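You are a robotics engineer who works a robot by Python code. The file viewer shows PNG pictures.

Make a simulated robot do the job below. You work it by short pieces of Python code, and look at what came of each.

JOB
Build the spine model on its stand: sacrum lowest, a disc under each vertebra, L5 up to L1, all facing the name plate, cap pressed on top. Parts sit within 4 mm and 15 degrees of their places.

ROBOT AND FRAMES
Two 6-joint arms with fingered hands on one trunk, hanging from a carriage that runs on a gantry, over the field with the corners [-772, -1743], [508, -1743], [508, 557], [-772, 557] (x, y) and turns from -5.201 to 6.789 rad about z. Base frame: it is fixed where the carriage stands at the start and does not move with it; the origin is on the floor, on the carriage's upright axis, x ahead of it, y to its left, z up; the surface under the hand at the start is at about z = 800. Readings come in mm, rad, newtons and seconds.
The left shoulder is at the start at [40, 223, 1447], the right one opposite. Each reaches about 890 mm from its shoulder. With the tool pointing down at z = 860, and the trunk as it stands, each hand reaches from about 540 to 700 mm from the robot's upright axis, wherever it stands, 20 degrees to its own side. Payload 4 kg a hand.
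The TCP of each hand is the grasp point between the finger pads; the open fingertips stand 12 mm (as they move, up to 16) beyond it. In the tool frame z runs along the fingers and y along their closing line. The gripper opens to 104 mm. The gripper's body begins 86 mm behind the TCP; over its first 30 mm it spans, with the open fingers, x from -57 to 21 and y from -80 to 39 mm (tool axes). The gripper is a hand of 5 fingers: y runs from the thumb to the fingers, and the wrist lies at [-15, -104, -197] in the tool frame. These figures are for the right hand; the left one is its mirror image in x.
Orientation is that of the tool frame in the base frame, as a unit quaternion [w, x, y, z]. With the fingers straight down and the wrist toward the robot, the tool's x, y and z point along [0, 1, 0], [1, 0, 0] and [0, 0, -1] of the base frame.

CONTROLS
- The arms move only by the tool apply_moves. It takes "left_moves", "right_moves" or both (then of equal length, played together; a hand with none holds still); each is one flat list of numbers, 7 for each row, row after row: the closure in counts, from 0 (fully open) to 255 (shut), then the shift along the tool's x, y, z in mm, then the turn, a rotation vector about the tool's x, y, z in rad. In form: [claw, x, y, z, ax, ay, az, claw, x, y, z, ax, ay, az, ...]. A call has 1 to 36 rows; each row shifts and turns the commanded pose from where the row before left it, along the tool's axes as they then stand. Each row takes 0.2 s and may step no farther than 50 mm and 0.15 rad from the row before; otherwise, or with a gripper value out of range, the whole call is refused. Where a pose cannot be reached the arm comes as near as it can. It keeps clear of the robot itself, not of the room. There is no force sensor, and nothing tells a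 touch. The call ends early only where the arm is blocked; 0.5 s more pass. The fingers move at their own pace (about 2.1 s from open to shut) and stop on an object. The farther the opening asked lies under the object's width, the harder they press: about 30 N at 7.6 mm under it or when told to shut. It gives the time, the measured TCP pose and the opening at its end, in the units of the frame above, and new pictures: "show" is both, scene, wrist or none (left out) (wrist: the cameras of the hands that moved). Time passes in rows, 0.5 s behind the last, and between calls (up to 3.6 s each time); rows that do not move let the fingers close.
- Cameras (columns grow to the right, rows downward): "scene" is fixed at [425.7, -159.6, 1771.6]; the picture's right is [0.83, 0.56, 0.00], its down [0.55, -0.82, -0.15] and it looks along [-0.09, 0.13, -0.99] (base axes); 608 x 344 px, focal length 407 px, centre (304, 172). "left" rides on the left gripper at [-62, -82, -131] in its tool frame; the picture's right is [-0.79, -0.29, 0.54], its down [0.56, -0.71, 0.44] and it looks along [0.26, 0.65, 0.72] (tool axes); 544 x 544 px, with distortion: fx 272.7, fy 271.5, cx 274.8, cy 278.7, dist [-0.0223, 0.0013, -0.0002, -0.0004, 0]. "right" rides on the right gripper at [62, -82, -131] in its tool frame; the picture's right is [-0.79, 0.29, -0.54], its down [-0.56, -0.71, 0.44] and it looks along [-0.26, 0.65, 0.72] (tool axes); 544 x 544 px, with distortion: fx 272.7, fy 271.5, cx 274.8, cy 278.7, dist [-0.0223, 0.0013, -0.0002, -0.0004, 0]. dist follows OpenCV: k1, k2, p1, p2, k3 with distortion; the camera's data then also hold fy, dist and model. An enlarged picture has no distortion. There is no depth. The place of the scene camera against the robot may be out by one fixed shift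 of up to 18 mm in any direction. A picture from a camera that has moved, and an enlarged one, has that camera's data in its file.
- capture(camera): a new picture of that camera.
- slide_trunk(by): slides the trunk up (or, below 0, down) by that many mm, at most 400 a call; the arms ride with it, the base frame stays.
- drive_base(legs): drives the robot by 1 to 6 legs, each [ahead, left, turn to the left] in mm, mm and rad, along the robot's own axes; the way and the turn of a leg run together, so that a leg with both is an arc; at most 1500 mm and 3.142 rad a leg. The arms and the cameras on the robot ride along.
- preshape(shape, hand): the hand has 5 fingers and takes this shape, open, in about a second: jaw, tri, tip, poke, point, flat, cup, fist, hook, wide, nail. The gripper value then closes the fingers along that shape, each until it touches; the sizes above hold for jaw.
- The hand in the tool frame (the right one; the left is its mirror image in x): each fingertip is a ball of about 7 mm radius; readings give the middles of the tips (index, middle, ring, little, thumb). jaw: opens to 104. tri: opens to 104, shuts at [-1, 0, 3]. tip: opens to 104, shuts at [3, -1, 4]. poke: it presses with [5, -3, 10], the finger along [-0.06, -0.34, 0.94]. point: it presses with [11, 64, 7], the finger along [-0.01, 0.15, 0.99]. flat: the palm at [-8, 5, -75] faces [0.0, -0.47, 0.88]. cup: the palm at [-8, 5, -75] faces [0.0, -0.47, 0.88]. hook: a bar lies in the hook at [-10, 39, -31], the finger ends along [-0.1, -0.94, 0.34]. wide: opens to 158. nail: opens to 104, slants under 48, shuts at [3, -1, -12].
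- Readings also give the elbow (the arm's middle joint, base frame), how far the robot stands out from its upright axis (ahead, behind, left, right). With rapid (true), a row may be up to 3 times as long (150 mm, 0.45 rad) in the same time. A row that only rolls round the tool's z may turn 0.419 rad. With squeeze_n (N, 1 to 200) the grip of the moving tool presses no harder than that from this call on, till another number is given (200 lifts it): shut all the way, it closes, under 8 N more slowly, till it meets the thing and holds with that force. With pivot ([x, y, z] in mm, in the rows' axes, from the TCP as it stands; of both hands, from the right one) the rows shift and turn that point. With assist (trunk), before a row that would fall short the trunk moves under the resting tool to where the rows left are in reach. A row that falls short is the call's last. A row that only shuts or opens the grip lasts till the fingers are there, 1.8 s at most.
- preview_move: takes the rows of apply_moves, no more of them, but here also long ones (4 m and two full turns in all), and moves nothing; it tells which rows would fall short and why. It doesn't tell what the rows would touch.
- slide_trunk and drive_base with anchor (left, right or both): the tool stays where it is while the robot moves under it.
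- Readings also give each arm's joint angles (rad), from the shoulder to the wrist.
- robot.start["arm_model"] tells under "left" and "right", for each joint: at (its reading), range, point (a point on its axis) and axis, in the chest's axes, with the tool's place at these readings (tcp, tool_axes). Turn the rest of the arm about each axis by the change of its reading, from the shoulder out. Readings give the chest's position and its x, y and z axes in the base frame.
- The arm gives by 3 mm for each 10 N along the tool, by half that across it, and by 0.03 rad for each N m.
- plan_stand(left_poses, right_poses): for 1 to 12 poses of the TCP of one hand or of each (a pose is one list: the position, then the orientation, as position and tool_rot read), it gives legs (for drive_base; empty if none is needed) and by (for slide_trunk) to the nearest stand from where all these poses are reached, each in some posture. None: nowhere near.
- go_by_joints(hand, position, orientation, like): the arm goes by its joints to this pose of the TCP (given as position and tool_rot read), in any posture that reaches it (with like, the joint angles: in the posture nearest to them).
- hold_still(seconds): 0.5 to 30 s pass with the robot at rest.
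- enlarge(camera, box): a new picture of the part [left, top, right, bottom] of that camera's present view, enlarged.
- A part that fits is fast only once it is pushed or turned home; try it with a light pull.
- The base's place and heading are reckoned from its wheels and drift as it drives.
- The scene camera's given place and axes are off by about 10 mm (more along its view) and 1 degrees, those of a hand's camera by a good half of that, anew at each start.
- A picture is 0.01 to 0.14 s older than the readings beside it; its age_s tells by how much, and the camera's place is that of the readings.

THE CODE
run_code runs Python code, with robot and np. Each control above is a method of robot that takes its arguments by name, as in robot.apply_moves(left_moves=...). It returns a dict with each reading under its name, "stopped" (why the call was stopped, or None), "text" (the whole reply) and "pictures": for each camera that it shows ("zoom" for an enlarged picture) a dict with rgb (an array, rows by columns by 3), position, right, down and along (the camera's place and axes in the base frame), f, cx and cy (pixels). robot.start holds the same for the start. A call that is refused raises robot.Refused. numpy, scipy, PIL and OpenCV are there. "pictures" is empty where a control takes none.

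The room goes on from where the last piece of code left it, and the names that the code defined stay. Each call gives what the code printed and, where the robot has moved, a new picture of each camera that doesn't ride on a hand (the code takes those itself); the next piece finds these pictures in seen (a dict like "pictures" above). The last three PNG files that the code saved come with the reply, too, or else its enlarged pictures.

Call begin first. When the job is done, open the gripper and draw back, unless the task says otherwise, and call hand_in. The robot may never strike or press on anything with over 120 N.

Request:
begin()

```text
The code runs in /workdir/runs/start0.
time: 0.0
left_position: [585.0, 214.1, 1006.1]
left_tool_rot: [0.001, 0.707, 0.708, 0.0]
left_opening: 103.4
left_shape: jaw
left_fingertips: [[-10.8, 57.9, 3.1], [10.2, 59.3, 4.3], [30.9, 59.2, 0.0], [55.4, 56.0, -18.0], [0.3, -59.2, 2.4]]
left_joint angles: [0.326, -0.15, 0.0, 1.564, -0.152, -1.243, 0.002]
left_elbow: [177.3, 170.8, 1134.8]
right_position: [445.6, -265.2, 1086.1]
right_tool_rot: [0.0, 0.707, 0.707, 0.0]
right_opening: 103.8
right_shape: jaw
right_fingertips: [[11.3, 58.0, 3.5], [-10.2, 59.0, 4.3], [-31.0, 58.8, -0.4], [-54.6, 55.8, -18.3], [0.3, -58.9, 2.0]]
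right_joint angles: [0.056, 0.607, 0.0, 2.133, -2.644, 1.463, -2.831]
right_elbow: [87.3, -419.1, 1167.6]
trunk travel left (down, up): [-700.0, 100.0]
robot x, y, heading: [-3.2, -0.2, -0.001]
stands out: [661.0, 94.0, 286.0, 495.0]
chest position: [-0.8, -0.7, 1446.5]
chest axes: [[1.0, 0.0, 0.0], [0.0, 1.0, 0.0], [0.0, 0.0, 1.0]]
at 0 s; pictures: scene
```

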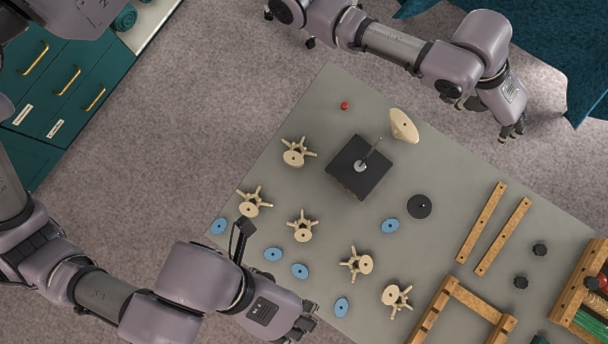

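```python
import json
from PIL import Image
print({k:v for k,v in robot.start.items() if k not in ('pictures','text')})
for k,v in robot.start['pictures'].items():
    print(k,{a:b for a,b in v.items() if a!='rgb'})
def save(p,name,scale=1):
    im=Image.fromarray(np.asarray(p['rgb']).astype(np.uint8))
    if scale!=1: im=im.resize((int(im.width*scale),int(im.height*scale)),Image.LANCZOS)
    im.save(name)
r=robot.enlarge(camera='scene',box=[200,80,450,330])
z=r['pictures']['zoom']; print(z['rgb'].shape,{a:b for a,b in z.items() if a!='rgb'})
save(z,'z.png')
l=robot.capture(camera='left')['pictures']['left']; save(l,'l.png')
rr=robot.capture(camera='right')['pictures']['right']; save(rr,'r.png')
print({a:b for a,b in l.items() if a!='rgb'})
```

```text
{'stopped': None, 'time': 0.0, 'left_position': [585.0, 214.1, 1006.1], 'left_tool_rot': [0.001, 0.707, 0.708, 0.0], 'left_opening': 103.4, 'left_shape': 'jaw', 'left_fingertips': [[-10.8, 57.9, 3.1], [10.2, 59.3, 4.3], [30.9, 59.2, 0.0], [55.4, 56.0, -18.0], [0.3, -59.2, 2.4]], 'left_joint angles': [0.326, -0.15, 0.0, 1.564, -0.152, -1.243, 0.002], 'left_elbow': [177.3, 170.8, 1134.8], 'right_position': [445.6, -265.2, 1086.1], 'right_tool_rot': [0.0, 0.707, 0.707, 0.0], 'right_opening': 103.8, 'right_shape': 'jaw', 'right_fingertips': [[11.3, 58.0, 3.5], [-10.2, 59.0, 4.3], [-31.0, 58.8, -0.4], [-54.6, 55.8, -18.3], [0.3, -58.9, 2.0]], 'right_joint angles': [0.056, 0.607, 0.0, 2.133, -2.644, 1.463, -2.831], 'right_elbow': [87.3, -419.1, 1167.6], 'trunk travel left (down, up)': [-700.0, 100.0], 'robot x, y, heading': [-3.2, -0.2, -0.001], 'stands out': [661.0, 94.0, 286.0, 495.0], 'chest position': [-0.8, -0.7, 1446.5], 'chest axes': [[1.0, 0.0, 0.0], [0.0, 1.0, 0.0], [0.0, 0.0, 1.0]], 'arm_model': {'left': {'at': [0.32585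, -0.15062, 0.0, 1.56294, -0.15115, -1.24302, 0.0014], 'range': [[-1.15192, 2.96706], [-0.40143, 2.56563], [0.0, 0.0], [0.03491, 2.51327], [-2.86234, 2.86234], [-2.00713, 2.00713], [-3.00197, 3.00197]], 'point': [[40.0, 152.4, 0.0], [40.0, 223.0, 0.0], [72.7, 207.5, -96.7], [177.6, 171.3, -312.6], [280.8, 166.7, -310.1], [480.4, 229.0, -244.4], [513.5, 229.0, -288.3]], 'axis': [[0.0, -1.0, 0.0], [0.9474, 0.0, 0.3202], [0.0, 0.0, 0.0], [-0.0481, -0.9887, 0.1422], [-0.9498, 0.0012, -0.3128], [-0.001, -1.0, -0.0008], [-0.6019, -0.0001, 0.7985]], 'slides': [False, False, False, False, False, False, False], 'tcp': [584.9, 214.0, -441.6], 'tool_axes': [[-0.0001, 1.0, 0.0], [1.0, 0.0001, 0.0001], [0.0001, 0.0, -1.0]]}, 'right': {'at': [0.05533, 0.6072, 0.0, 2.13209, -2.64452, 1.46241, -2.8311], 'range': [[-1.15192, 2.96706], [-0.40143, 2.56563], [0.0, 0.0], [0.03491, 2.51327], [-2.86234, 2.86234], [-2.00713, 2.00713], [-3.00197, 3.00197]], 'point': [[40.0, -152.3, 0.0], [40.0, -223.0, 0.0], [44.7, -281.9, -84.6], [85.9, -419.4, -280.5], [184.3, -404.0, -252.8], [341.5, -280.6, -162.8], [374.6, -280.6, -206.7]], 'axis': [[0.0, -1.0, 0.0], [-0.9985, 0.0, -0.0554], [0.0, 0.0, 0.0], [-0.0316, -0.8212, 0.5697], [0.8211, 0.3037, 0.4833], [-0.244, 0.9522, -0.1838], [0.6018, 0.0, -0.7986]], 'slides': [False, False, False, False, False, False, False], 'tcp': [445.9, -265.6, -360.1], 'tool_axes': [[0.0, 1.0, 0.0], [1.0, 0.0, 0.0], [0.0, 0.0, -1.0]]}}}
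scene {'position': array([ 425.7, -159.6, 1771.6]), 'right': array([0.829 , 0.5593, 0.    ]), 'down': array([ 0.5527, -0.8192, -0.1527]), 'along': array([-0.0854,  0.1266, -0.9883]), 'f': 406.9, 'cx': 304.0, 'cy': 172.0, 'age_s': 0.093}
right {'position': array([ 364.9, -204.2, 1219.4]), 'right': array([ 0.2885, -0.7886,  0.543 ]), 'down': array([-0.7063, -0.5582, -0.4353]), 'along': array([ 0.6464, -0.2579, -0.718 ]), 'f': 272.7, 'cx': 274.8, 'cy': 278.7, 'fy': 271.5, 'dist': array([-0.0223,  0.0013, -0.0002, -0.0004,  0.    ]), 'model': 'radial', 'age_s': 0.044}
left {'position': array([ 503.5,  153. , 1135.6]), 'right': array([-0.2879, -0.7894, -0.5422]), 'down': array([-0.7074,  0.557 , -0.4352]), 'along': array([ 0.6455,  0.2582, -0.7188]), 'f': 272.7, 'cx': 274.8, 'cy': 278.7, 'fy': 271.5, 'dist': array([-0.0223,  0.0013, -0.0002, -0.0004,  0.    ]), 'model': 'radial', 'age_s': 0.043}
(344, 608, 3) {'position': array([ 425.7, -159.6, 1771.6]), 'right': array([0.829 , 0.5593, 0.    ]), 'down': array([ 0.5527, -0.8192, -0.1527]), 'along': array([-0.0854,  0.1266, -0.9883]), 'f': 559.9, 'cx': 275.1, 'cy': 126.6, 'age_s': 0.093}
{'position': array([ 503.5,  153. , 1135.6]), 'right': array([-0.2879, -0.7894, -0.5422]), 'down': array([-0.7074,  0.557 , -0.4352]), 'along': array([ 0.6455,  0.2582, -0.7188]), 'f': 272.7, 'cx': 274.8, 'cy': 278.7, 'fy': 271.5, 'dist': array([-0.0223,  0.0013, -0.0002, -0.0004,  0.    ]), 'model': 'radial', 'age_s': 0.043}
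at 0 s; pictures: z.png, l.png, r.png
```

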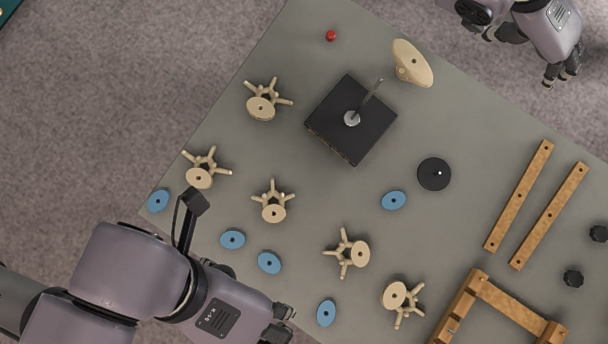

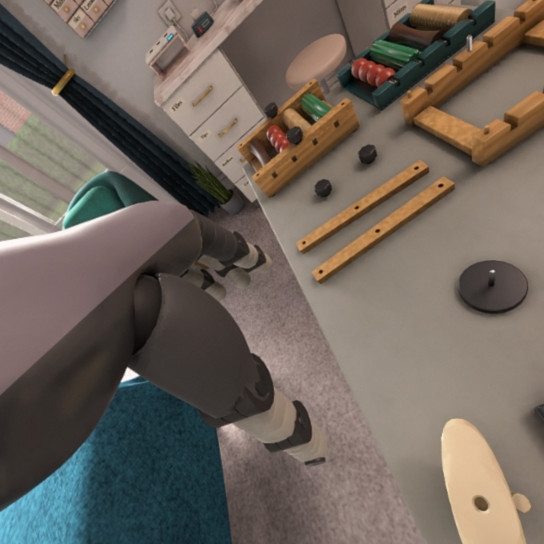

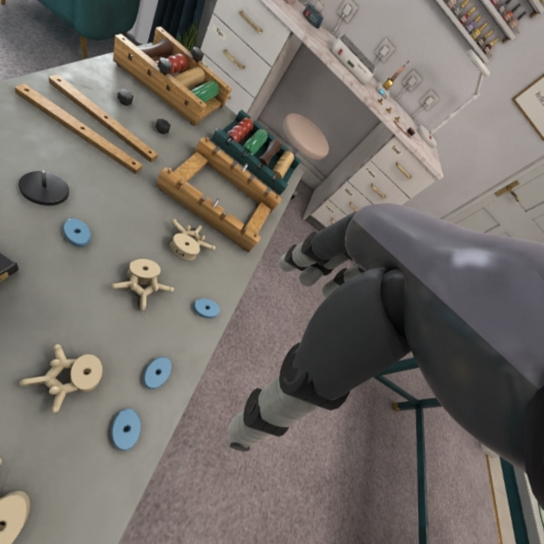

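```python
def zoom(cam,box):
    return robot.enlarge(camera=cam,box=box)['pictures']['zoom']
def tile(ims,cols,name):
    ims=[np.asarray(i).astype(np.uint8) for i in ims]
    h=max(i.shape[0] for i in ims); w=max(i.shape[1] for i in ims)
    rows=(len(ims)+cols-1)//cols
    out=np.zeros((rows*h,cols*w,3),np.uint8)
    for k,i in enumerate(ims):
        out[(k//cols)*h:(k//cols)*h+i.shape[0],(k%cols)*w:(k%cols)*w+i.shape[1]]=i
    Image.fromarray(out).save(name)
def sz(cx,cy,w=100):
    h=w*344/608
    return zoom('scene',[cx-w/2,cy-h/2,cx+w/2,cy+h/2])
Z={}
for n,(x,y,w) in dict(stand=(362,165,140),sac=(390,120,140),v1=(296,153,100),v2=(245,210,100),v3=(295,245,140),v4=(372,275,140)).items():
    Z[n]=sz(x,y,w)
tile([z['rgb'] for z in Z.values()],2,'z.png')
```

```text
at 0 s; pictures: z.png
```

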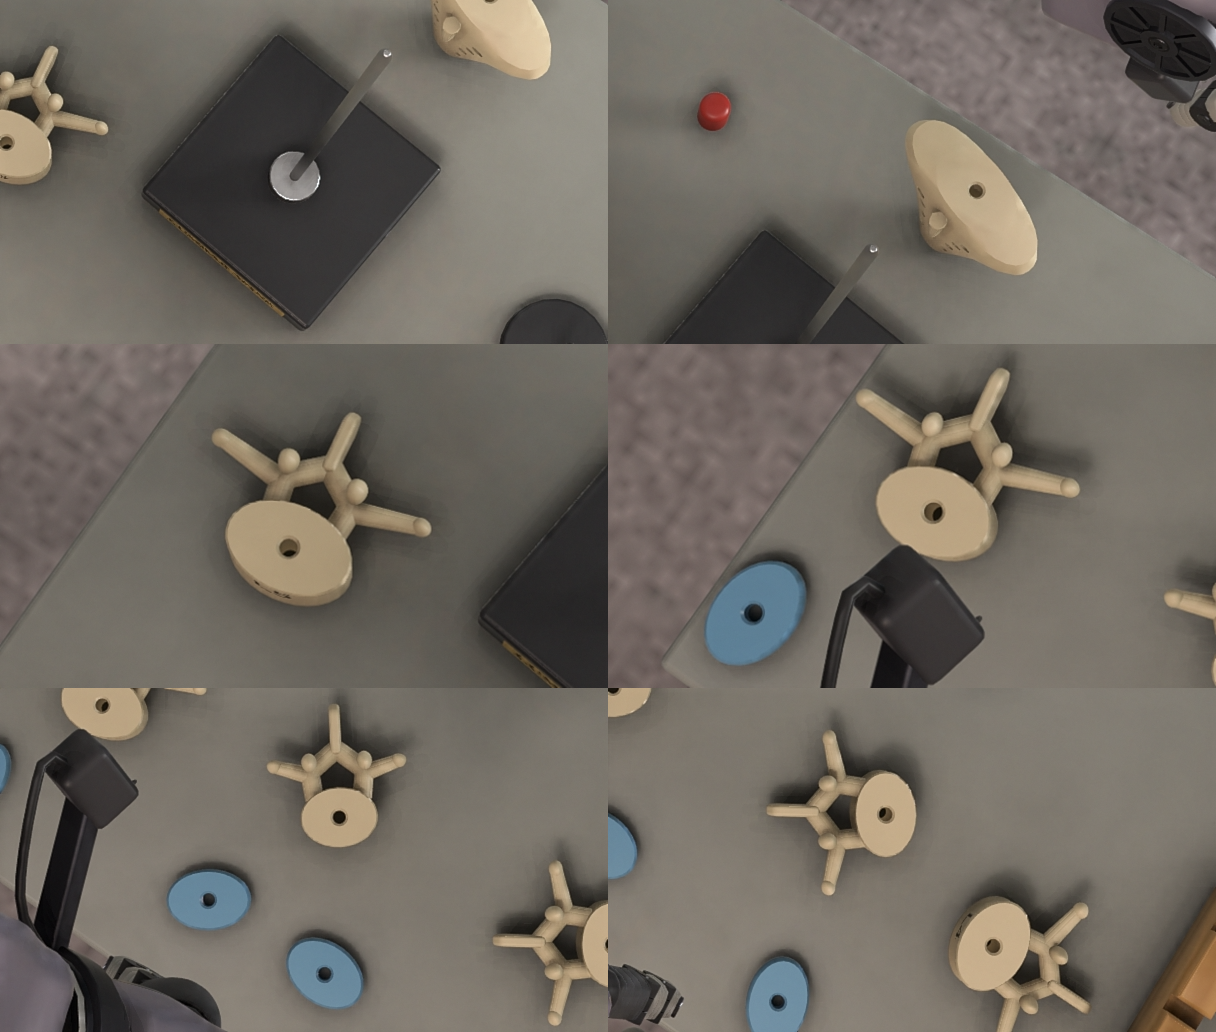

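```python
import cv2
from scipy.spatial.transform import Rotation as Rot
def ray(p,u,v):
    fx=p['f']; fy=p.get('fy',fx)
    if 'dist' in p and p['dist'] is not None:
        K=np.array([[fx,0,p['cx']],[0,fy,p['cy']],[0,0,1.]])
        x,y=cv2.undistortPoints(np.array([[[u,v]]],float),K,np.array(p['dist'],float))[0,0]
    else:
        x=(u-p['cx'])/fx; y=(v-p['cy'])/fy
    d=np.array(p['right'])*x+np.array(p['down'])*y+np.array(p['along'])
    return np.array(p['position'],float),d/np.linalg.norm(d)
def bp(p,u,v,z):
    o,d=ray(p,u,v); return o+d*(z-o[2])/d[2]
def proj(p,X):
    X=np.atleast_2d(np.array(X,float))-np.array(p['position'])
    M=np.array([p['right'],p['down'],p['along']]).T
    c=X@np.linalg.inv(M).T
    x=c[:,0]/c[:,2]; y=c[:,1]/c[:,2]
    if 'dist' in p and p['dist'] is not None:
        k1,k2,p1,p2,k3=p['dist']; r2=x*x+y*y; g=1+k1*r2+k2*r2**2+k3*r2**3
        x,y=x*g+2*p1*x*y+p2*(r2+2*x*x), y*g+p1*(r2+2*y*y)+2*p2*x*y
    return np.stack([p['f']*x+p['cx'],p.get('fy',p['f'])*y+p['cy']],1)
S0=robot.start['pictures']['scene']
np.set_printoptions(precision=1,suppress=True)
for n,(u,v,zz) in dict(stand=(360,166,825),cap=(344,106,810),sac=(404.5,124,880),va=(293.5,158,825),vb=(248.5,210,825),vc=(303,235,825),vd=(365.5,264.5,825),ve=(390.5,295,825),
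   d1=(219,226,808),d2=(273,254.5,808),d3=(300,271,808),d4=(341,307.5,808),d5=(390,225.5,808),blk=(419,206,808),c1=(206,234,800),c2=(328,61,800),c3=(600,229,800)).items():
    print(n,bp(S0,u,v,zz))
for uv in [(280,35),(440,169),(305,329),(143,192)]:
    print(bp(Z['stand'],*uv,820))
a=zoom('right',[0,200,260,460]); b=zoom('left',[400,380,544,544])
print(a['rgb'].shape)
tile([a['rgb'],b['rgb']],2,'z.png')
```

```text
stand [445.4  47.4 825. ]
cap [332.3 154.2 810. ]
sac [475.5 172.5 880. ]
va [304.6 -24.5 825. ]
vb [ 287.  -184.3  825. ]
vc [ 424.  -161.1  825. ]
vd [ 578.9 -136.6  825. ]
ve [ 661.7 -161.6  825. ]
d1 [ 248.7 -254.1  808. ]
d2 [ 391.2 -237.2  808. ]
d3 [ 464.2 -233.1  808. ]
d4 [ 587.1 -248.   808. ]
d5 [581.  -28.6 808. ]
blk [613.5  48.5 808. ]
c1 [ 232.8 -287.3  800. ]
c2 [233.5 233.6 800. ]
c3 [998.3 243.3 800. ]
[395.6 110.4 820. ]
[508.9  96.2 820. ]
[495.1 -18.7 820. ]
[381.4  -5.2 820. ]
(544, 544, 3)
at 0 s; pictures: z.png
```

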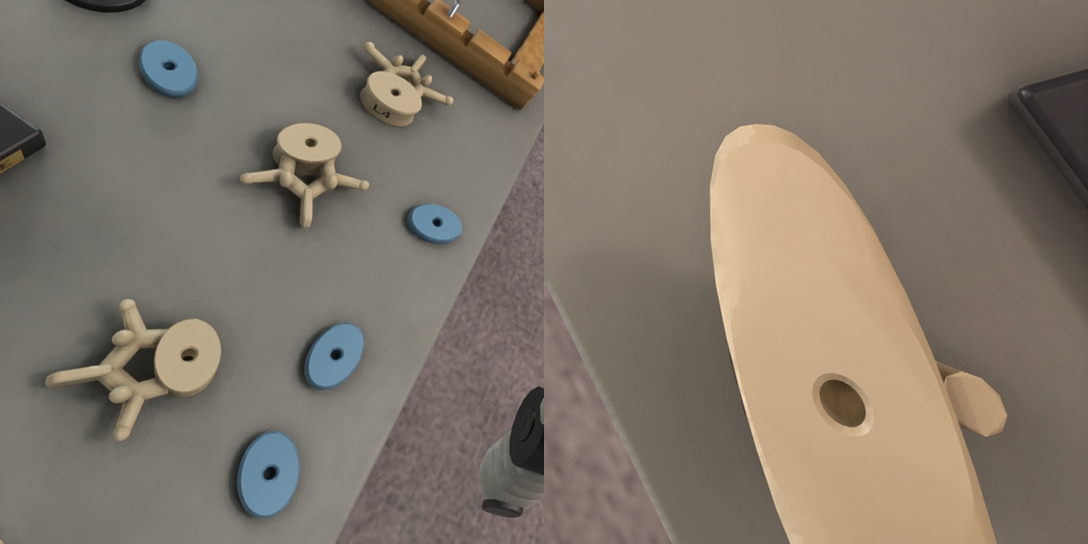

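```python
import time
from scipy.optimize import least_squares
AM=robot.start['arm_model']
def fk(hand,q,pts=False):
    m=AM[hand]; R=np.eye(3); t=np.zeros(3); P=[]
    for i in range(7):
        ax=np.array(m['axis'][i]); p=np.array(m['point'][i])
        P.append(R@p+t)
        if i==2: continue
        Ri=Rot.from_rotvec(ax/np.linalg.norm(ax)*(q[i]-m['at'][i])).as_matrix()
        t=t+R@(p-Ri@p); R=R@Ri
    T=R@np.array(m['tcp'])+t; Rt=R@np.array(m['tool_axes']).T
    return (T,Rt,np.array(P)) if pts else (T,Rt)
def q2R(q): return Rot.from_quat([q[1],q[2],q[3],q[0]]).as_matrix()
def R2q(R):
    q=Rot.from_matrix(R).as_quat(); return [float(q[3]),float(q[0]),float(q[1]),float(q[2])]
ST=dict(robot.start)
def upd(r):
    global ST
    for k,v in r.items():
        if k not in('pictures','text'): ST[k]=v
    if r.get('stopped'): print('STOPPED:',r['stopped'])
    return r
def pose(h): return np.array(ST[h+'_position'],float),q2R(ST[h+'_tool_rot'])
r=upd(robot.preshape(shape='tip',hand='right')); print(r['text'])
r=upd(robot.preshape(shape='tri',hand='left')); print(r['text'])
l=robot.capture(camera='left'); print(l['text']); rr=robot.capture(camera='right')['pictures']['right']
tile([l['pictures']['left']['rgb'],rr['rgb']],2,'z.png')
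```

```text
time: 0.9
left_position: [585.0, 214.2, 1006.1]
left_tool_rot: [0.001, 0.707, 0.708, 0.0]
left_opening: 103.4
left_shape: jaw
left_fingertips: [[-10.8, 57.9, 3.1], [10.2, 59.3, 4.3], [30.9, 59.2, 0.0], [55.4, 56.0, -18.0], [0.3, -59.2, 2.4]]
left_joint angles: [0.326, -0.15, 0.0, 1.564, -0.152, -1.243, 0.002]
left_elbow: [177.3, 170.8, 1134.8]
right_position: [445.5, -265.2, 1086.1]
right_tool_rot: [0.0, 0.707, 0.707, 0.0]
right_opening: 99.1
right_shape: tip
right_fingertips: [[11.5, 58.1, 3.3], [-9.3, -3.6, -41.8], [-26.7, -7.1, -49.8], [-41.8, -10.3, -56.1], [0.3, -58.9, 2.0]]
right_joint angles: [0.056, 0.607, 0.0, 2.133, -2.644, 1.463, -2.831]
right_elbow: [86.3, -418.3, 1166.9]
trunk travel left (down, up): [-700.0, 100.0]
robot x, y, heading: [-3.2, -0.2, -0.001]
stands out: [661.0, 94.0, 286.0, 495.0]
chest position: [-0.8, -0.7, 1446.5]
chest axes: [[1.0, 0.0, 0.0], [0.0, 1.0, 0.0], [0.0, 0.0, 1.0]]
time: 1.8
left_position: [585.0, 214.2, 1006.1]
left_tool_rot: [0.001, 0.707, 0.708, 0.0]
left_opening: 103.7
left_shape: tri
left_fingertips: [[-10.8, 57.9, 3.1], [10.2, 59.3, 4.3], [26.4, -7.1, -50.4], [41.8, -9.9, -54.8], [0.3, -59.2, 2.4]]
left_joint angles: [0.326, -0.15, 0.0, 1.564, -0.152, -1.243, 0.002]
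left_elbow: [177.3, 170.8, 1134.8]
right_position: [445.6, -265.2, 1086.1]
right_tool_rot: [0.0, 0.707, 0.707, 0.0]
right_opening: 103.9
right_shape: tip
right_fingertips: [[11.1, 57.8, 2.8], [-10.5, -4.1, -46.8], [-26.1, -7.4, -54.7], [-42.2, -10.0, -62.2], [-0.5, -59.9, 1.5]]
right_joint angles: [0.056, 0.607, 0.0, 2.133, -2.644, 1.463, -2.831]
right_elbow: [85.7, -418.0, 1168.7]
trunk travel left (down, up): [-700.0, 100.0]
robot x, y, heading: [-3.2, -0.2, -0.001]
stands out: [661.0, 94.0, 286.0, 495.0]
chest position: [-0.8, -0.7, 1446.5]
chest axes: [[1.0, 0.0, 0.0], [0.0, 1.0, 0.0], [0.0, 0.0, 1.0]]
taken
at 2 s; pictures: scene, z.png
```

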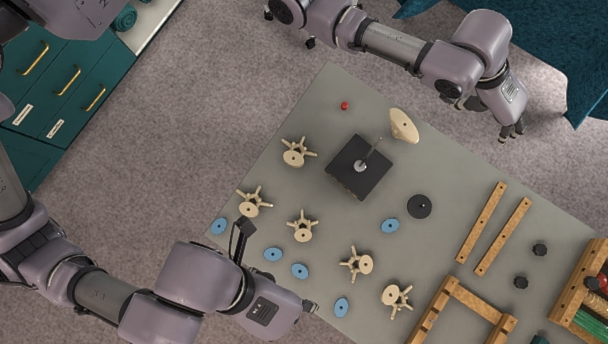

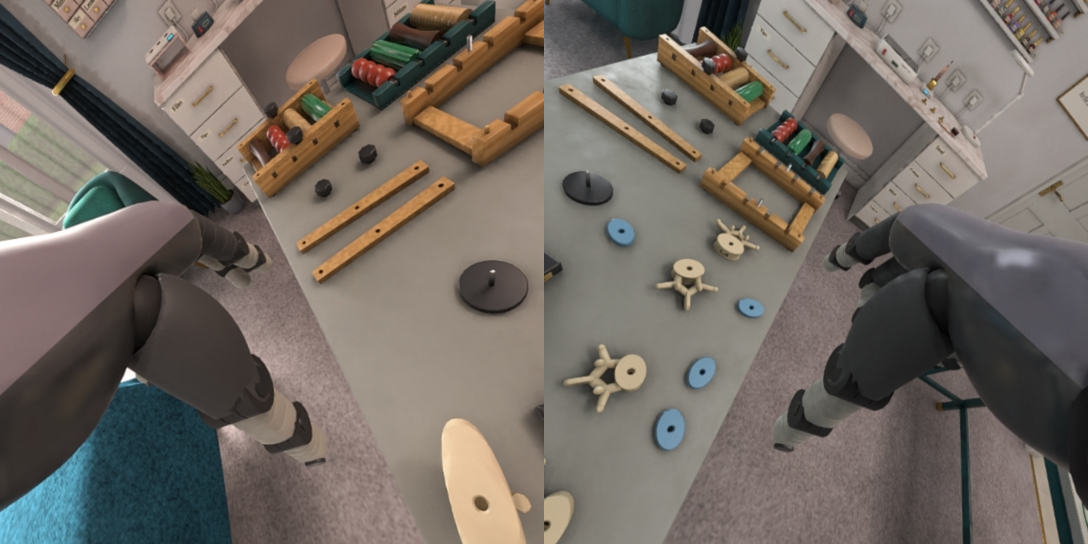

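```python
np.set_printoptions(precision=2,suppress=True)
o,d=ray(Z['stand'],387,53); b0=bp(Z['stand'],294,176,830)
t=np.dot(b0[:2]-o[:2],d[:2])/np.dot(d[:2],d[:2]); print('rod tip',o+t*d,b0)
def chest():
    return np.array(ST['chest position'],float),np.array(ST['chest axes'],float).T
def ik(hand,p,R,q0=None,ch=None,n=1):
    c,C=ch if ch is not None else chest()
    pl=C.T@(np.array(p)-c); Rl=C.T@R
    rg=np.array(AM[hand]['range']); idx=[0,1,3,4,5,6]
    def f(x):
        q=np.zeros(7); q[idx]=x; T,Rt=fk(hand,q)
        return np.r_[T-pl,200*Rot.from_matrix(Rt@Rl.T).as_rotvec()]
    q0=np.array(ST[hand+'_joint angles'] if q0 is None else q0)
    outs=[]; rs=np.random.RandomState(0)
    for k in range(n):
        x0=q0[idx] if k==0 else rs.uniform(rg[idx,0],rg[idx,1])
        s=least_squares(f,np.clip(x0,rg[idx,0]+1e-3,rg[idx,1]-1e-3),bounds=(rg[idx,0],rg[idx,1]),max_nfev=60)
        q=np.zeros(7); q[idx]=s.x; e=np.linalg.norm(s.fun)
        if n==1: return q,e
        if e<1 and not any(np.abs(q-o).max()<0.05 for o in outs): outs.append(q)
    return outs
def Rz(a): return Rot.from_euler('z',a,degrees=True).as_matrix()
R0=np.array([[0,1,0],[1,0,0],[0,0,-1.]])
def RT(yaw,tilt,hand='right',pitch=0):
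    # yaw: direction of closing axis y; tilt about y raises the index side; pitch about x
    s=-1 if hand=='right' else 1
    R=Rz(yaw)@R0@Rot.from_euler('y',-s*tilt,degrees=True).as_matrix()@Rot.from_euler('x',pitch,degrees=True).as_matrix()
    return R
print(RT(0,45))
for tl in (0,30,45,60,90):
  for zz in (830,900,1100):
    print(tl,zz,ik('right',[445,47,zz],RT(-7,tl),n=8))
```

```text
rod tip [ 442.73   46.25 1106.41] [444.62  46.09 830.  ]
[[ 0.    1.    0.  ]
 [ 0.71  0.    0.71]
 [ 0.71  0.   -0.71]]
0 830 []
0 900 []
0 1100 []
30 830 []
30 900 []
30 1100 []
45 830 [array([-0.06, -0.39,  0.  ,  1.29,  0.5 , -0.55, -0.12])]
45 900 []
45 1100 [array([-0.14, -0.38,  0.  ,  2.04, -2.83,  1.18, -2.95])]
60 830 [array([-0.01, -0.25,  0.  ,  1.2 ,  1.12, -0.59, -0.4 ])]
60 900 [array([-0.12, -0.35,  0.  ,  1.52,  0.79, -0.72, -0.12])]
60 1100 [array([-0.16, -0.26,  0.  ,  1.91, -2.47,  0.99, -2.94])]
90 830 []
90 900 [array([ 0.06, -0.11,  0.  ,  1.02,  1.93, -0.86, -0.68])]
90 1100 [array([-0.21, -0.38,  0.  ,  1.96,  1.08, -0.96,  0.18])]
at 2 s; pictures: none, as the robot has not moved
```

```python
def fkJ(hand,q):
    m=AM[hand]; R=np.eye(3); t=np.zeros(3); P=[];A=[]
    for i in (0,1,3,4,5,6):
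        ax=AXN[hand][i]; p=PTN[hand][i]
        P.append(R@p+t); A.append(R@ax)
        a=q[i]-m['at'][i]; K=KK[hand][i]
        Ri=np.eye(3)+np.sin(a)*K+(1-np.cos(a))*K@K
        t=t+R@(p-Ri@p); R=R@Ri
    T=R@np.array(m['tcp'])+t; Rt=R@np.array(m['tool_axes']).T
    P=np.array(P);A=np.array(A)
    J=np.r_[np.cross(A,T-P).T,200*A.T]
    return T,Rt,J,P
AXN={h:[np.array(a)/max(np.linalg.norm(a),1e-9) for a in AM[h]['axis']] for h in AM}
PTN={h:np.array(AM[h]['point']) for h in AM}
KK={h:[np.array([[0,-a[2],a[1]],[a[2],0,-a[0]],[-a[1],a[0],0]]) for a in AXN[h]] for h in AM}
IDX=[0,1,3,4,5,6]
def ik1(hand,pl,Rl,q0,it=40):
    rg=np.array(AM[hand]['range']); q=np.array(q0,float)
    for k in range(it):
        T,Rt,J,P=fkJ(hand,q)
        e=np.r_[pl-T,200*cv2.Rodrigues(Rl@Rt.T)[0].ravel()]
        if np.linalg.norm(e)<0.2: break
        dq=J.T@np.linalg.solve(J@J.T+25*np.eye(6),e)
        m=np.abs(dq).max()
        if m>0.4: dq*=0.4/m
        q[IDX]=np.clip(q[IDX]+dq,rg[IDX,0],rg[IDX,1])
    return q,np.linalg.norm(e)
def ik(hand,p,R,q0=None,ch=None,n=1):
    c,C=ch if ch is not None else chest()
    pl=C.T@(np.array(p,float)-c); Rl=C.T@R
    q0=np.array(ST[hand+'_joint angles'] if q0 is None else q0)
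    if n==1: return ik1(hand,pl,Rl,q0)
    seeds=[q0,[0.2,0.3,0,1.5,0,-1,0],[0.2,0.3,0,1.5,1.2,-1,-0.5],[0.2,0.3,0,1.5,-1.2,-1,1],[0.2,0.3,0,1.5,-2,1,-2.5],[0.2,0.3,0,1.5,2,1,2.5],[0.2,0.3,0,1.5,0,1,0],[0.2,0.3,0,1.5,-1,1,2],[0.2,0.3,0,1.5,1,1,-2]]
    outs=[]
    for s in seeds[:n]:
        q,e=ik1(hand,pl,Rl,s)
        if e<1 and not any(np.abs(q-o).max()<0.05 for o in outs): outs.append(q)
    return outs
def margin(hand,q):
    rg=np.array(AM[hand]['range']); return min((q[IDX]-rg[IDX,0]).min(),(rg[IDX,1]-q[IDX]).min(),abs(q[5]))
CH=(np.array([0,0,1446.5]),np.eye(3))
t0=time.time()
for tl in (30,45):
  print('tilt',tl)
  for x in (300,400,500,600):
    s=''
    for y in (-400,-300,-200,-100,0):
        ms=[]
        for zz in (830,950,1130):
            q,e=ik('right',[x,y,zz],RT(-7,tl),q0=[0.2,0.3,0,1.5,0.5,-1,0],ch=CH)
            ms.append(margin('right',q) if e<1 else -1)
        s+=f' y{y}:{np.array(ms)}'
    print(x,s)
print(time.time()-t0)
```

```text
tilt 30
300  y-400:[ 0.46  0.17 -1.  ] y-300:[ 0.53  0.36 -1.  ] y-200:[ 0.47  0.27 -1.  ] y-100:[ 0.15 -1.   -1.  ] y0:[-1 -1 -1]
400  y-400:[ 0.64  0.6  -1.  ] y-300:[ 0.67  0.53 -1.  ] y-200:[0.46 0.46 0.02] y-100:[ 0.18  0.06 -1.  ] y0:[-1 -1 -1]
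500  y-400:[0.76 0.87 0.55] y-300:[0.67 0.76 0.38] y-200:[0.45 0.46 0.33] y-100:[ 0.22  0.14 -1.  ] y0:[ 0.02 -1.   -1.  ]
600  y-400:[-1.    0.86  0.74] y-300:[0.62 0.67 0.63] y-200:[0.44 0.44 0.45] y-100:[0.26 0.21 0.13] y0:[ 0.1  0.  -1. ]
tilt 45
300  y-400:[ 0.71  0.22 -1.  ] y-300:[ 0.56  0.35 -1.  ] y-200:[ 0.59  0.35 -1.  ] y-100:[ 0.33  0.23 -1.  ] y0:[ 0.05 -1.   -1.  ]
400  y-400:[ 0.82  0.6  -1.  ] y-300:[ 0.68  0.64 -1.  ] y-200:[0.6  0.53 0.06] y-100:[0.33 0.26 0.06] y0:[ 0.08 -1.   -1.  ]
500  y-400:[-1.    0.86  0.67] y-300:[0.76 0.85 0.46] y-200:[0.56 0.59 0.35] y-100:[0.34 0.29 0.2 ] y0:[ 0.14  0.01 -1.  ]
600  y-400:[-1.    0.78  0.87] y-300:[-1.    0.76  0.82] y-200:[0.51 0.55 0.6 ] y-100:[0.37 0.32 0.27] y0:[ 0.21  0.1  -1.  ]
0.7884526252746582
at 2 s; pictures: none, as the robot has not moved
```

```python
GRIP={'left':0,'right':0}
def rows_to(p0,R0_,p1,R1,step=30,astep=0.1,nmin=1,grip=0):
    rv=Rot.from_matrix(R0_.T@R1).as_rotvec()
    n=int(max(nmin,np.ceil(np.linalg.norm(p1-p0)/step),np.ceil(np.linalg.norm(rv)/astep)))
    rows=[];R=R0_.copy();dR=Rot.from_rotvec(rv/n).as_matrix();path=[]
    for k in range(n):
        d=R.T@((p1-p0)/n)
        rows.append([float(grip)]+[float(x) for x in d]+[float(x) for x in rv/n]); R=R@dR
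        path.append((p0+(p1-p0)*(k+1)/n,R.copy()))
    return rows,path
def check(hand,path,q=None):
    q=np.array(ST[hand+'_joint angles']) if q is None else q; worst=9; jump=0
    for p,R in path:
        q2,e=ik(hand,p,R,q0=q)
        if e>2: return False,q2,(p,e)
        jump=max(jump,np.abs(q2-q).max()); q=q2; worst=min(worst,margin(hand,q))
    return True,q,(round(worst,2),round(jump,2))
def move(hand,p=None,R=None,step=30,astep=0.1,nmin=1,grip=None,force=False,hold=0,quiet=False,**kw):
    p0,Rc=pose(hand)
    p=p0 if p is None else np.array(p,float); R=Rc if R is None else R
    if grip is not None: GRIP[hand]=grip
    rows,path=rows_to(p0,Rc,p,R,step,astep,nmin,GRIP[hand])
    ok,q,info=check(hand,path)
    if not ok and not force: raise Exception(f'unreachable {q} {info}')
    rows+= [[float(GRIP[hand]),0,0,0,0,0,0]]*hold
    for i in range(0,len(rows),36):
        r=upd(robot.apply_moves(**{hand+'_moves':[x for row in rows[i:i+36] for x in row]},**kw))
        if r['stopped']: break
    pn,Rn=pose(hand)
    if not quiet: print(hand,'at',pn,'err',pn-p,'rot err',np.degrees(Rot.from_matrix(Rn@R.T).as_rotvec()),'open',ST[hand+'_opening'],info)
    return r
def cap(cam): return robot.capture(camera=cam)['pictures'][cam]
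def base(): return np.array(ST['robot x, y, heading'],float)
def drive_to(x,y,hd=None,**kw):
    b=base(); hd=b[2] if hd is None else np.radians(hd)
    legs=[]
    d=Rz(np.degrees(b[2]))[:2,:2].T@(np.array([x,y])-b[:2])
    if np.linalg.norm(d)>1: legs.append([float(d[0]),float(d[1]),0.])
    if abs(hd-b[2])>0.01: legs.append([0.,0.,float(hd-b[2])])
    r=upd(robot.drive_base(legs=legs,**kw)); print('base',ST['robot x, y, heading'],'chest',ST['chest position'],'R',ST['right_position'],'L',ST['left_position'])
    return r
r=upd(robot.slide_trunk(by=60)); print(r['text'])
r=move('right',[520,-330,1150],RT(0,30))
print(r['text'])
```

```text
time: 3.1
left_position: [585.3, 213.2, 1065.6]
left_tool_rot: [0.001, 0.707, 0.708, 0.0]
left_opening: 103.7
left_shape: tri
left_fingertips: [[-10.8, 57.9, 3.1], [10.2, 59.3, 4.3], [26.4, -6.9, -54.8], [41.7, -10.2, -61.3], [-0.6, -59.6, 2.4]]
left_joint angles: [0.326, -0.15, 0.0, 1.562, -0.152, -1.243, 0.002]
left_elbow: [179.7, 168.6, 1194.4]
right_position: [445.6, -266.3, 1146.1]
right_tool_rot: [0.0, 0.707, 0.707, 0.0]
right_opening: 103.9
right_shape: tip
right_fingertips: [[11.1, 57.8, 2.8], [-10.5, -4.1, -46.8], [-26.1, -7.4, -54.7], [-42.2, -10.0, -62.2], [-0.5, -59.9, 1.5]]
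right_joint angles: [0.054, 0.607, 0.0, 2.131, -2.644, 1.461, -2.833]
right_elbow: [87.2, -420.1, 1225.3]
trunk travel left (down, up): [-760.0, 40.0]
robot x, y, heading: [-3.2, -0.2, -0.001]
stands out: [661.0, 94.0, 286.0, 495.0]
chest position: [0.9, 0.2, 1507.2]
chest axes: [[1.0, 0.0, 0.0], [0.0, 1.0, 0.0], [0.0, 0.0, 1.0]]
Traceback (most recent call last):
  File "code7", line 44, in <module>
    r=move('right',[520,-330,1150],RT(0,30))
  File "code7", line 25, in move
    if not ok and not force: raise Exception(f'unreachable {q} {info}')
                             ^^^^^^^^^^^^^^^^^^^^^^^^^^^^^^^^^^^^^^^^^^
Exception: unreachable [ 0.12  0.79  0.    1.63 -1.98  1.06 -3.  ] (array([ 507.6 , -319.38, 1149.35]), np.float64(2.9406890989466405))
at 3 s; pictures: scene
```

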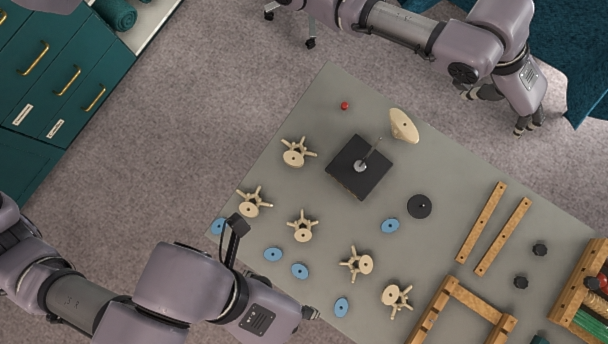

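```python
r=move('right',[470,-380,1170])
sol=ik('right',[540,-400,1170],RT(0,30),n=9); print(sol)
like=[s for s in sol if s[5]<0 and abs(s[4])<2][0]
r=upd(robot.go_by_joints(hand='right',position=[540,-400,1170],orientation=R2q(RT(0,30)),like=[float(x) for x in like])); print(r['text'])
save(cap('right'),'r.png')
```

```text
right at [ 472.3 -378.7 1172.6] err [2.3 1.3 2.6] rot err [0.08 0.08 0.  ] open 103.9 (np.float64(0.16), np.float64(0.12))
[array([ 0.21,  0.79,  0.  ,  1.73,  1.18, -1.17,  0.28]), array([ 0.26,  0.84,  0.  ,  1.3 , -1.72,  1.1 ,  2.99]), array([-1.04,  2.27,  0.  ,  1.74,  1.46,  0.4 ,  1.07])]
time: 9.4
left_position: [584.6, 213.4, 1066.0]
left_tool_rot: [0.001, 0.707, 0.708, 0.0]
left_opening: 103.7
left_shape: tri
left_fingertips: [[-10.8, 57.9, 3.1], [10.2, 59.3, 4.3], [26.4, -6.9, -54.8], [41.7, -10.2, -61.3], [-0.6, -59.6, 2.4]]
left_joint angles: [0.326, -0.15, 0.0, 1.564, -0.152, -1.244, 0.002]
left_elbow: [179.7, 168.6, 1194.4]
right_position: [540.4, -400.3, 1169.5]
right_tool_rot: [-0.183, 0.683, 0.682, 0.186]
right_opening: 103.9
right_shape: tip
right_fingertips: [[11.1, 57.8, 2.8], [-10.5, -4.1, -46.8], [-26.1, -7.4, -54.7], [-42.2, -10.0, -62.2], [-0.5, -59.9, 1.5]]
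right_joint angles: [0.215, 0.787, 0.0, 1.723, 1.185, -1.164, 0.276]
right_elbow: [123.2, -466.7, 1275.6]
trunk travel left (down, up): [-760.0, 40.0]
robot x, y, heading: [-3.2, -0.2, -0.001]
stands out: [661.0, 94.0, 286.0, 559.0]
chest position: [0.9, 0.2, 1507.2]
chest axes: [[1.0, 0.0, 0.0], [0.0, 1.0, 0.0], [0.0, 0.0, 1.0]]
at 9 s; pictures: scene, r.png
```

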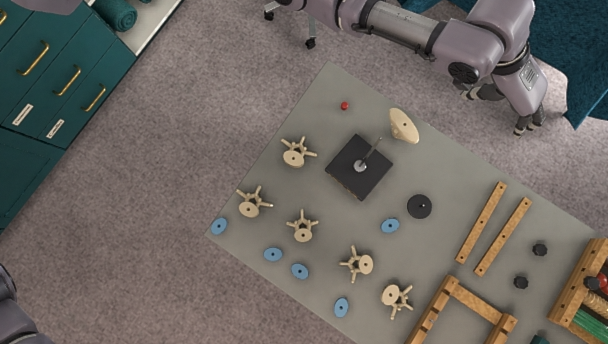

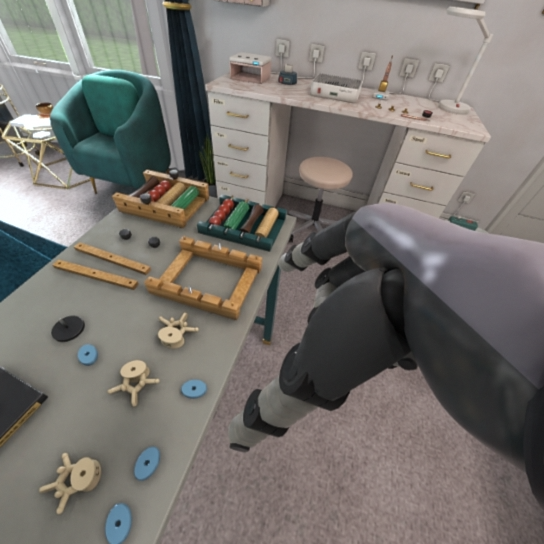

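```python
S1=cap('scene')
B={}
for n,(x,y,w) in dict(va=(296,153,100),vb=(240,212,110),vc=(290,248,130),vd=(372,280,140),sac=(385,120,130),stand=(375,180,170)).items():
    B[n]=sz(x,y,w)
tile([z['rgb'] for z in B.values()],2,'s.png')
VIEWS=[]
def snap(hand,tag=''):
    r=upd(robot.hold_still(seconds=0.5))
    p=cap(hand); VIEWS.append(dict(hand=hand,pic=p,pose=pose(hand),tag=tag,base=base())); return p
snap('right')
for yaw,tl,p in [(50,30,[520,-330,1080]),(60,45,[520,-330,1000]),(60,30,[520,-330,1000])]:
    print(ik('right',p,RT(yaw,tl)))
r=move('right',[520,-300,1020],RT(55,35))
p=snap('right'); print(pose('right')[0]); save(p,'r.png',1.5)
```

```text
(array([ 0.58,  0.44,  0.  ,  1.13,  1.19, -1.74, -0.73]), np.float64(0.0001293839241866715))
(array([ 1.01,  0.3 ,  0.  ,  0.1 ,  0.87, -1.82, -1.32]), np.float64(79.02810329461254))
(array([ 0.88,  0.33,  0.  ,  0.38,  0.94, -1.65, -1.28]), np.float64(19.668938639285336))
right at [ 519.6 -300.2 1021.3] err [-0.4 -0.2  1.3] rot err [-0.13  0.28  0.3 ] open 103.9 (np.float64(0.32), np.float64(0.27))
[ 519.9 -300.2 1021.2]
at 13 s; pictures: scene, s.png, r.png
```

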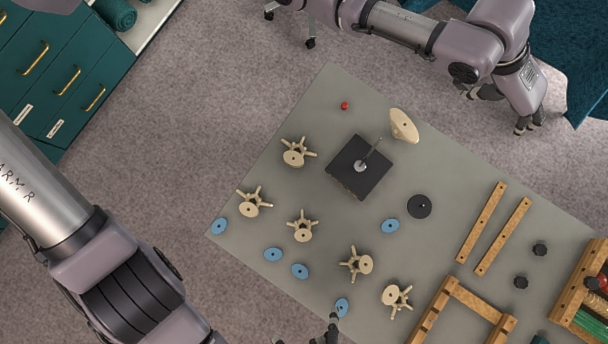

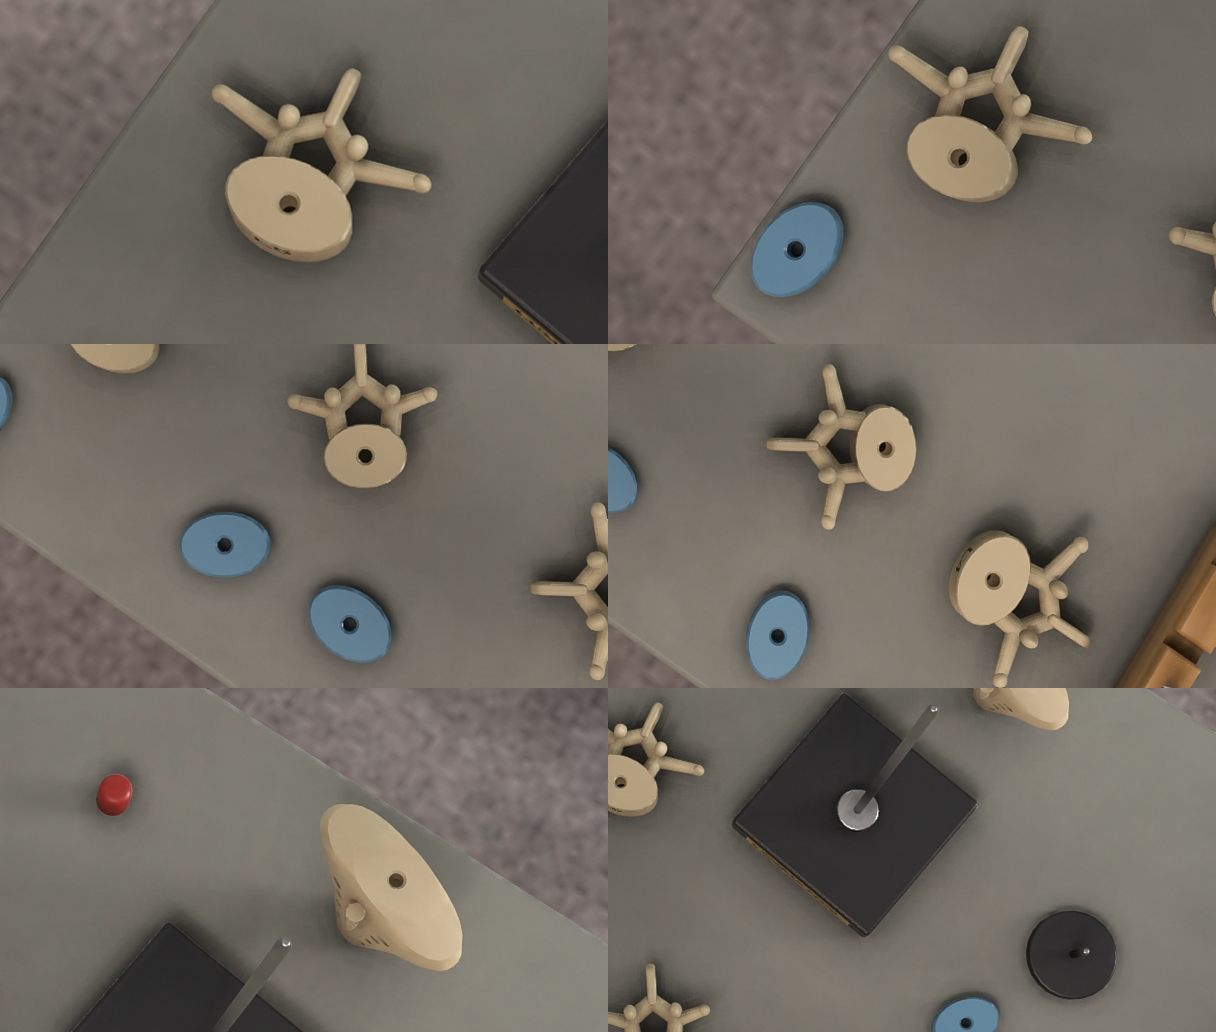

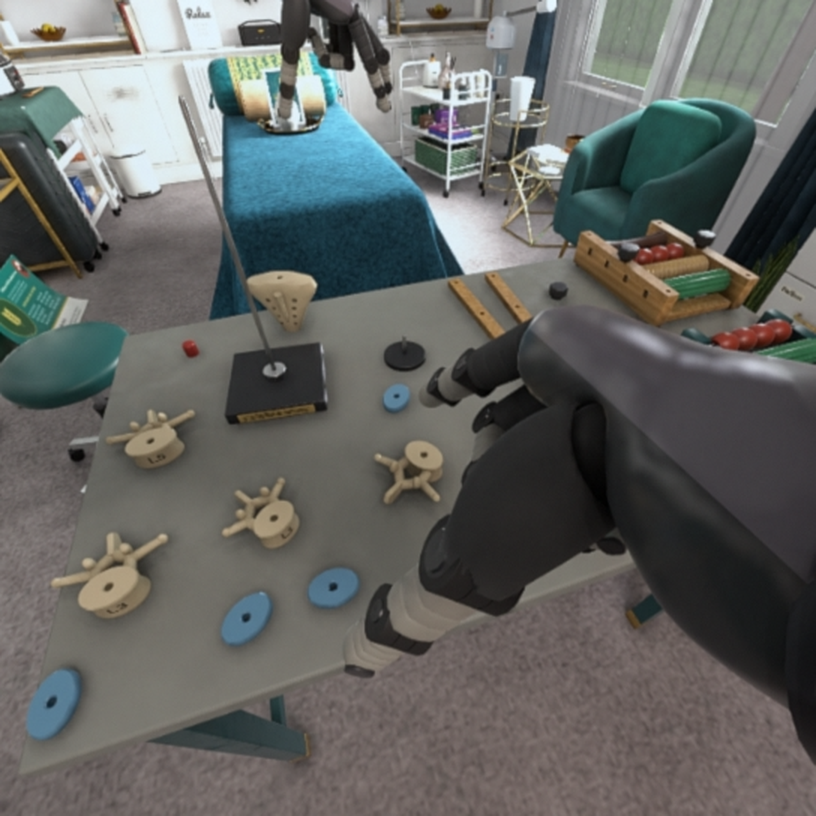

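```python
def hz(hand,u,v,w=90):
    u=min(max(u,w/2),544-w/2); v=min(max(v,w/2),544-w/2)
    return zoom(hand,[u-w/2,v-w/2,u+w/2,v+w/2])
zs=[hz('right',u/1.5,v/1.5,w) for u,v,w in [(283,300,70),(270,395,90),(160,440,80),(265,515,70),(115,580,90),(290,600,100)]]
VIEWS[-1]['z']=zs
tile([z['rgb'] for z in zs],3,'z.png')
zs2=[hz('right',u/1.5,v/1.5,w) for u,v,w in [(185,110,50),(190,348,50),(402,370,70)]]
VIEWS[-1]['z']+=zs2
tile([z['rgb'] for z in zs2],3,'z2.png')
```

```text
at 13 s; pictures: z.png, z2.png
```

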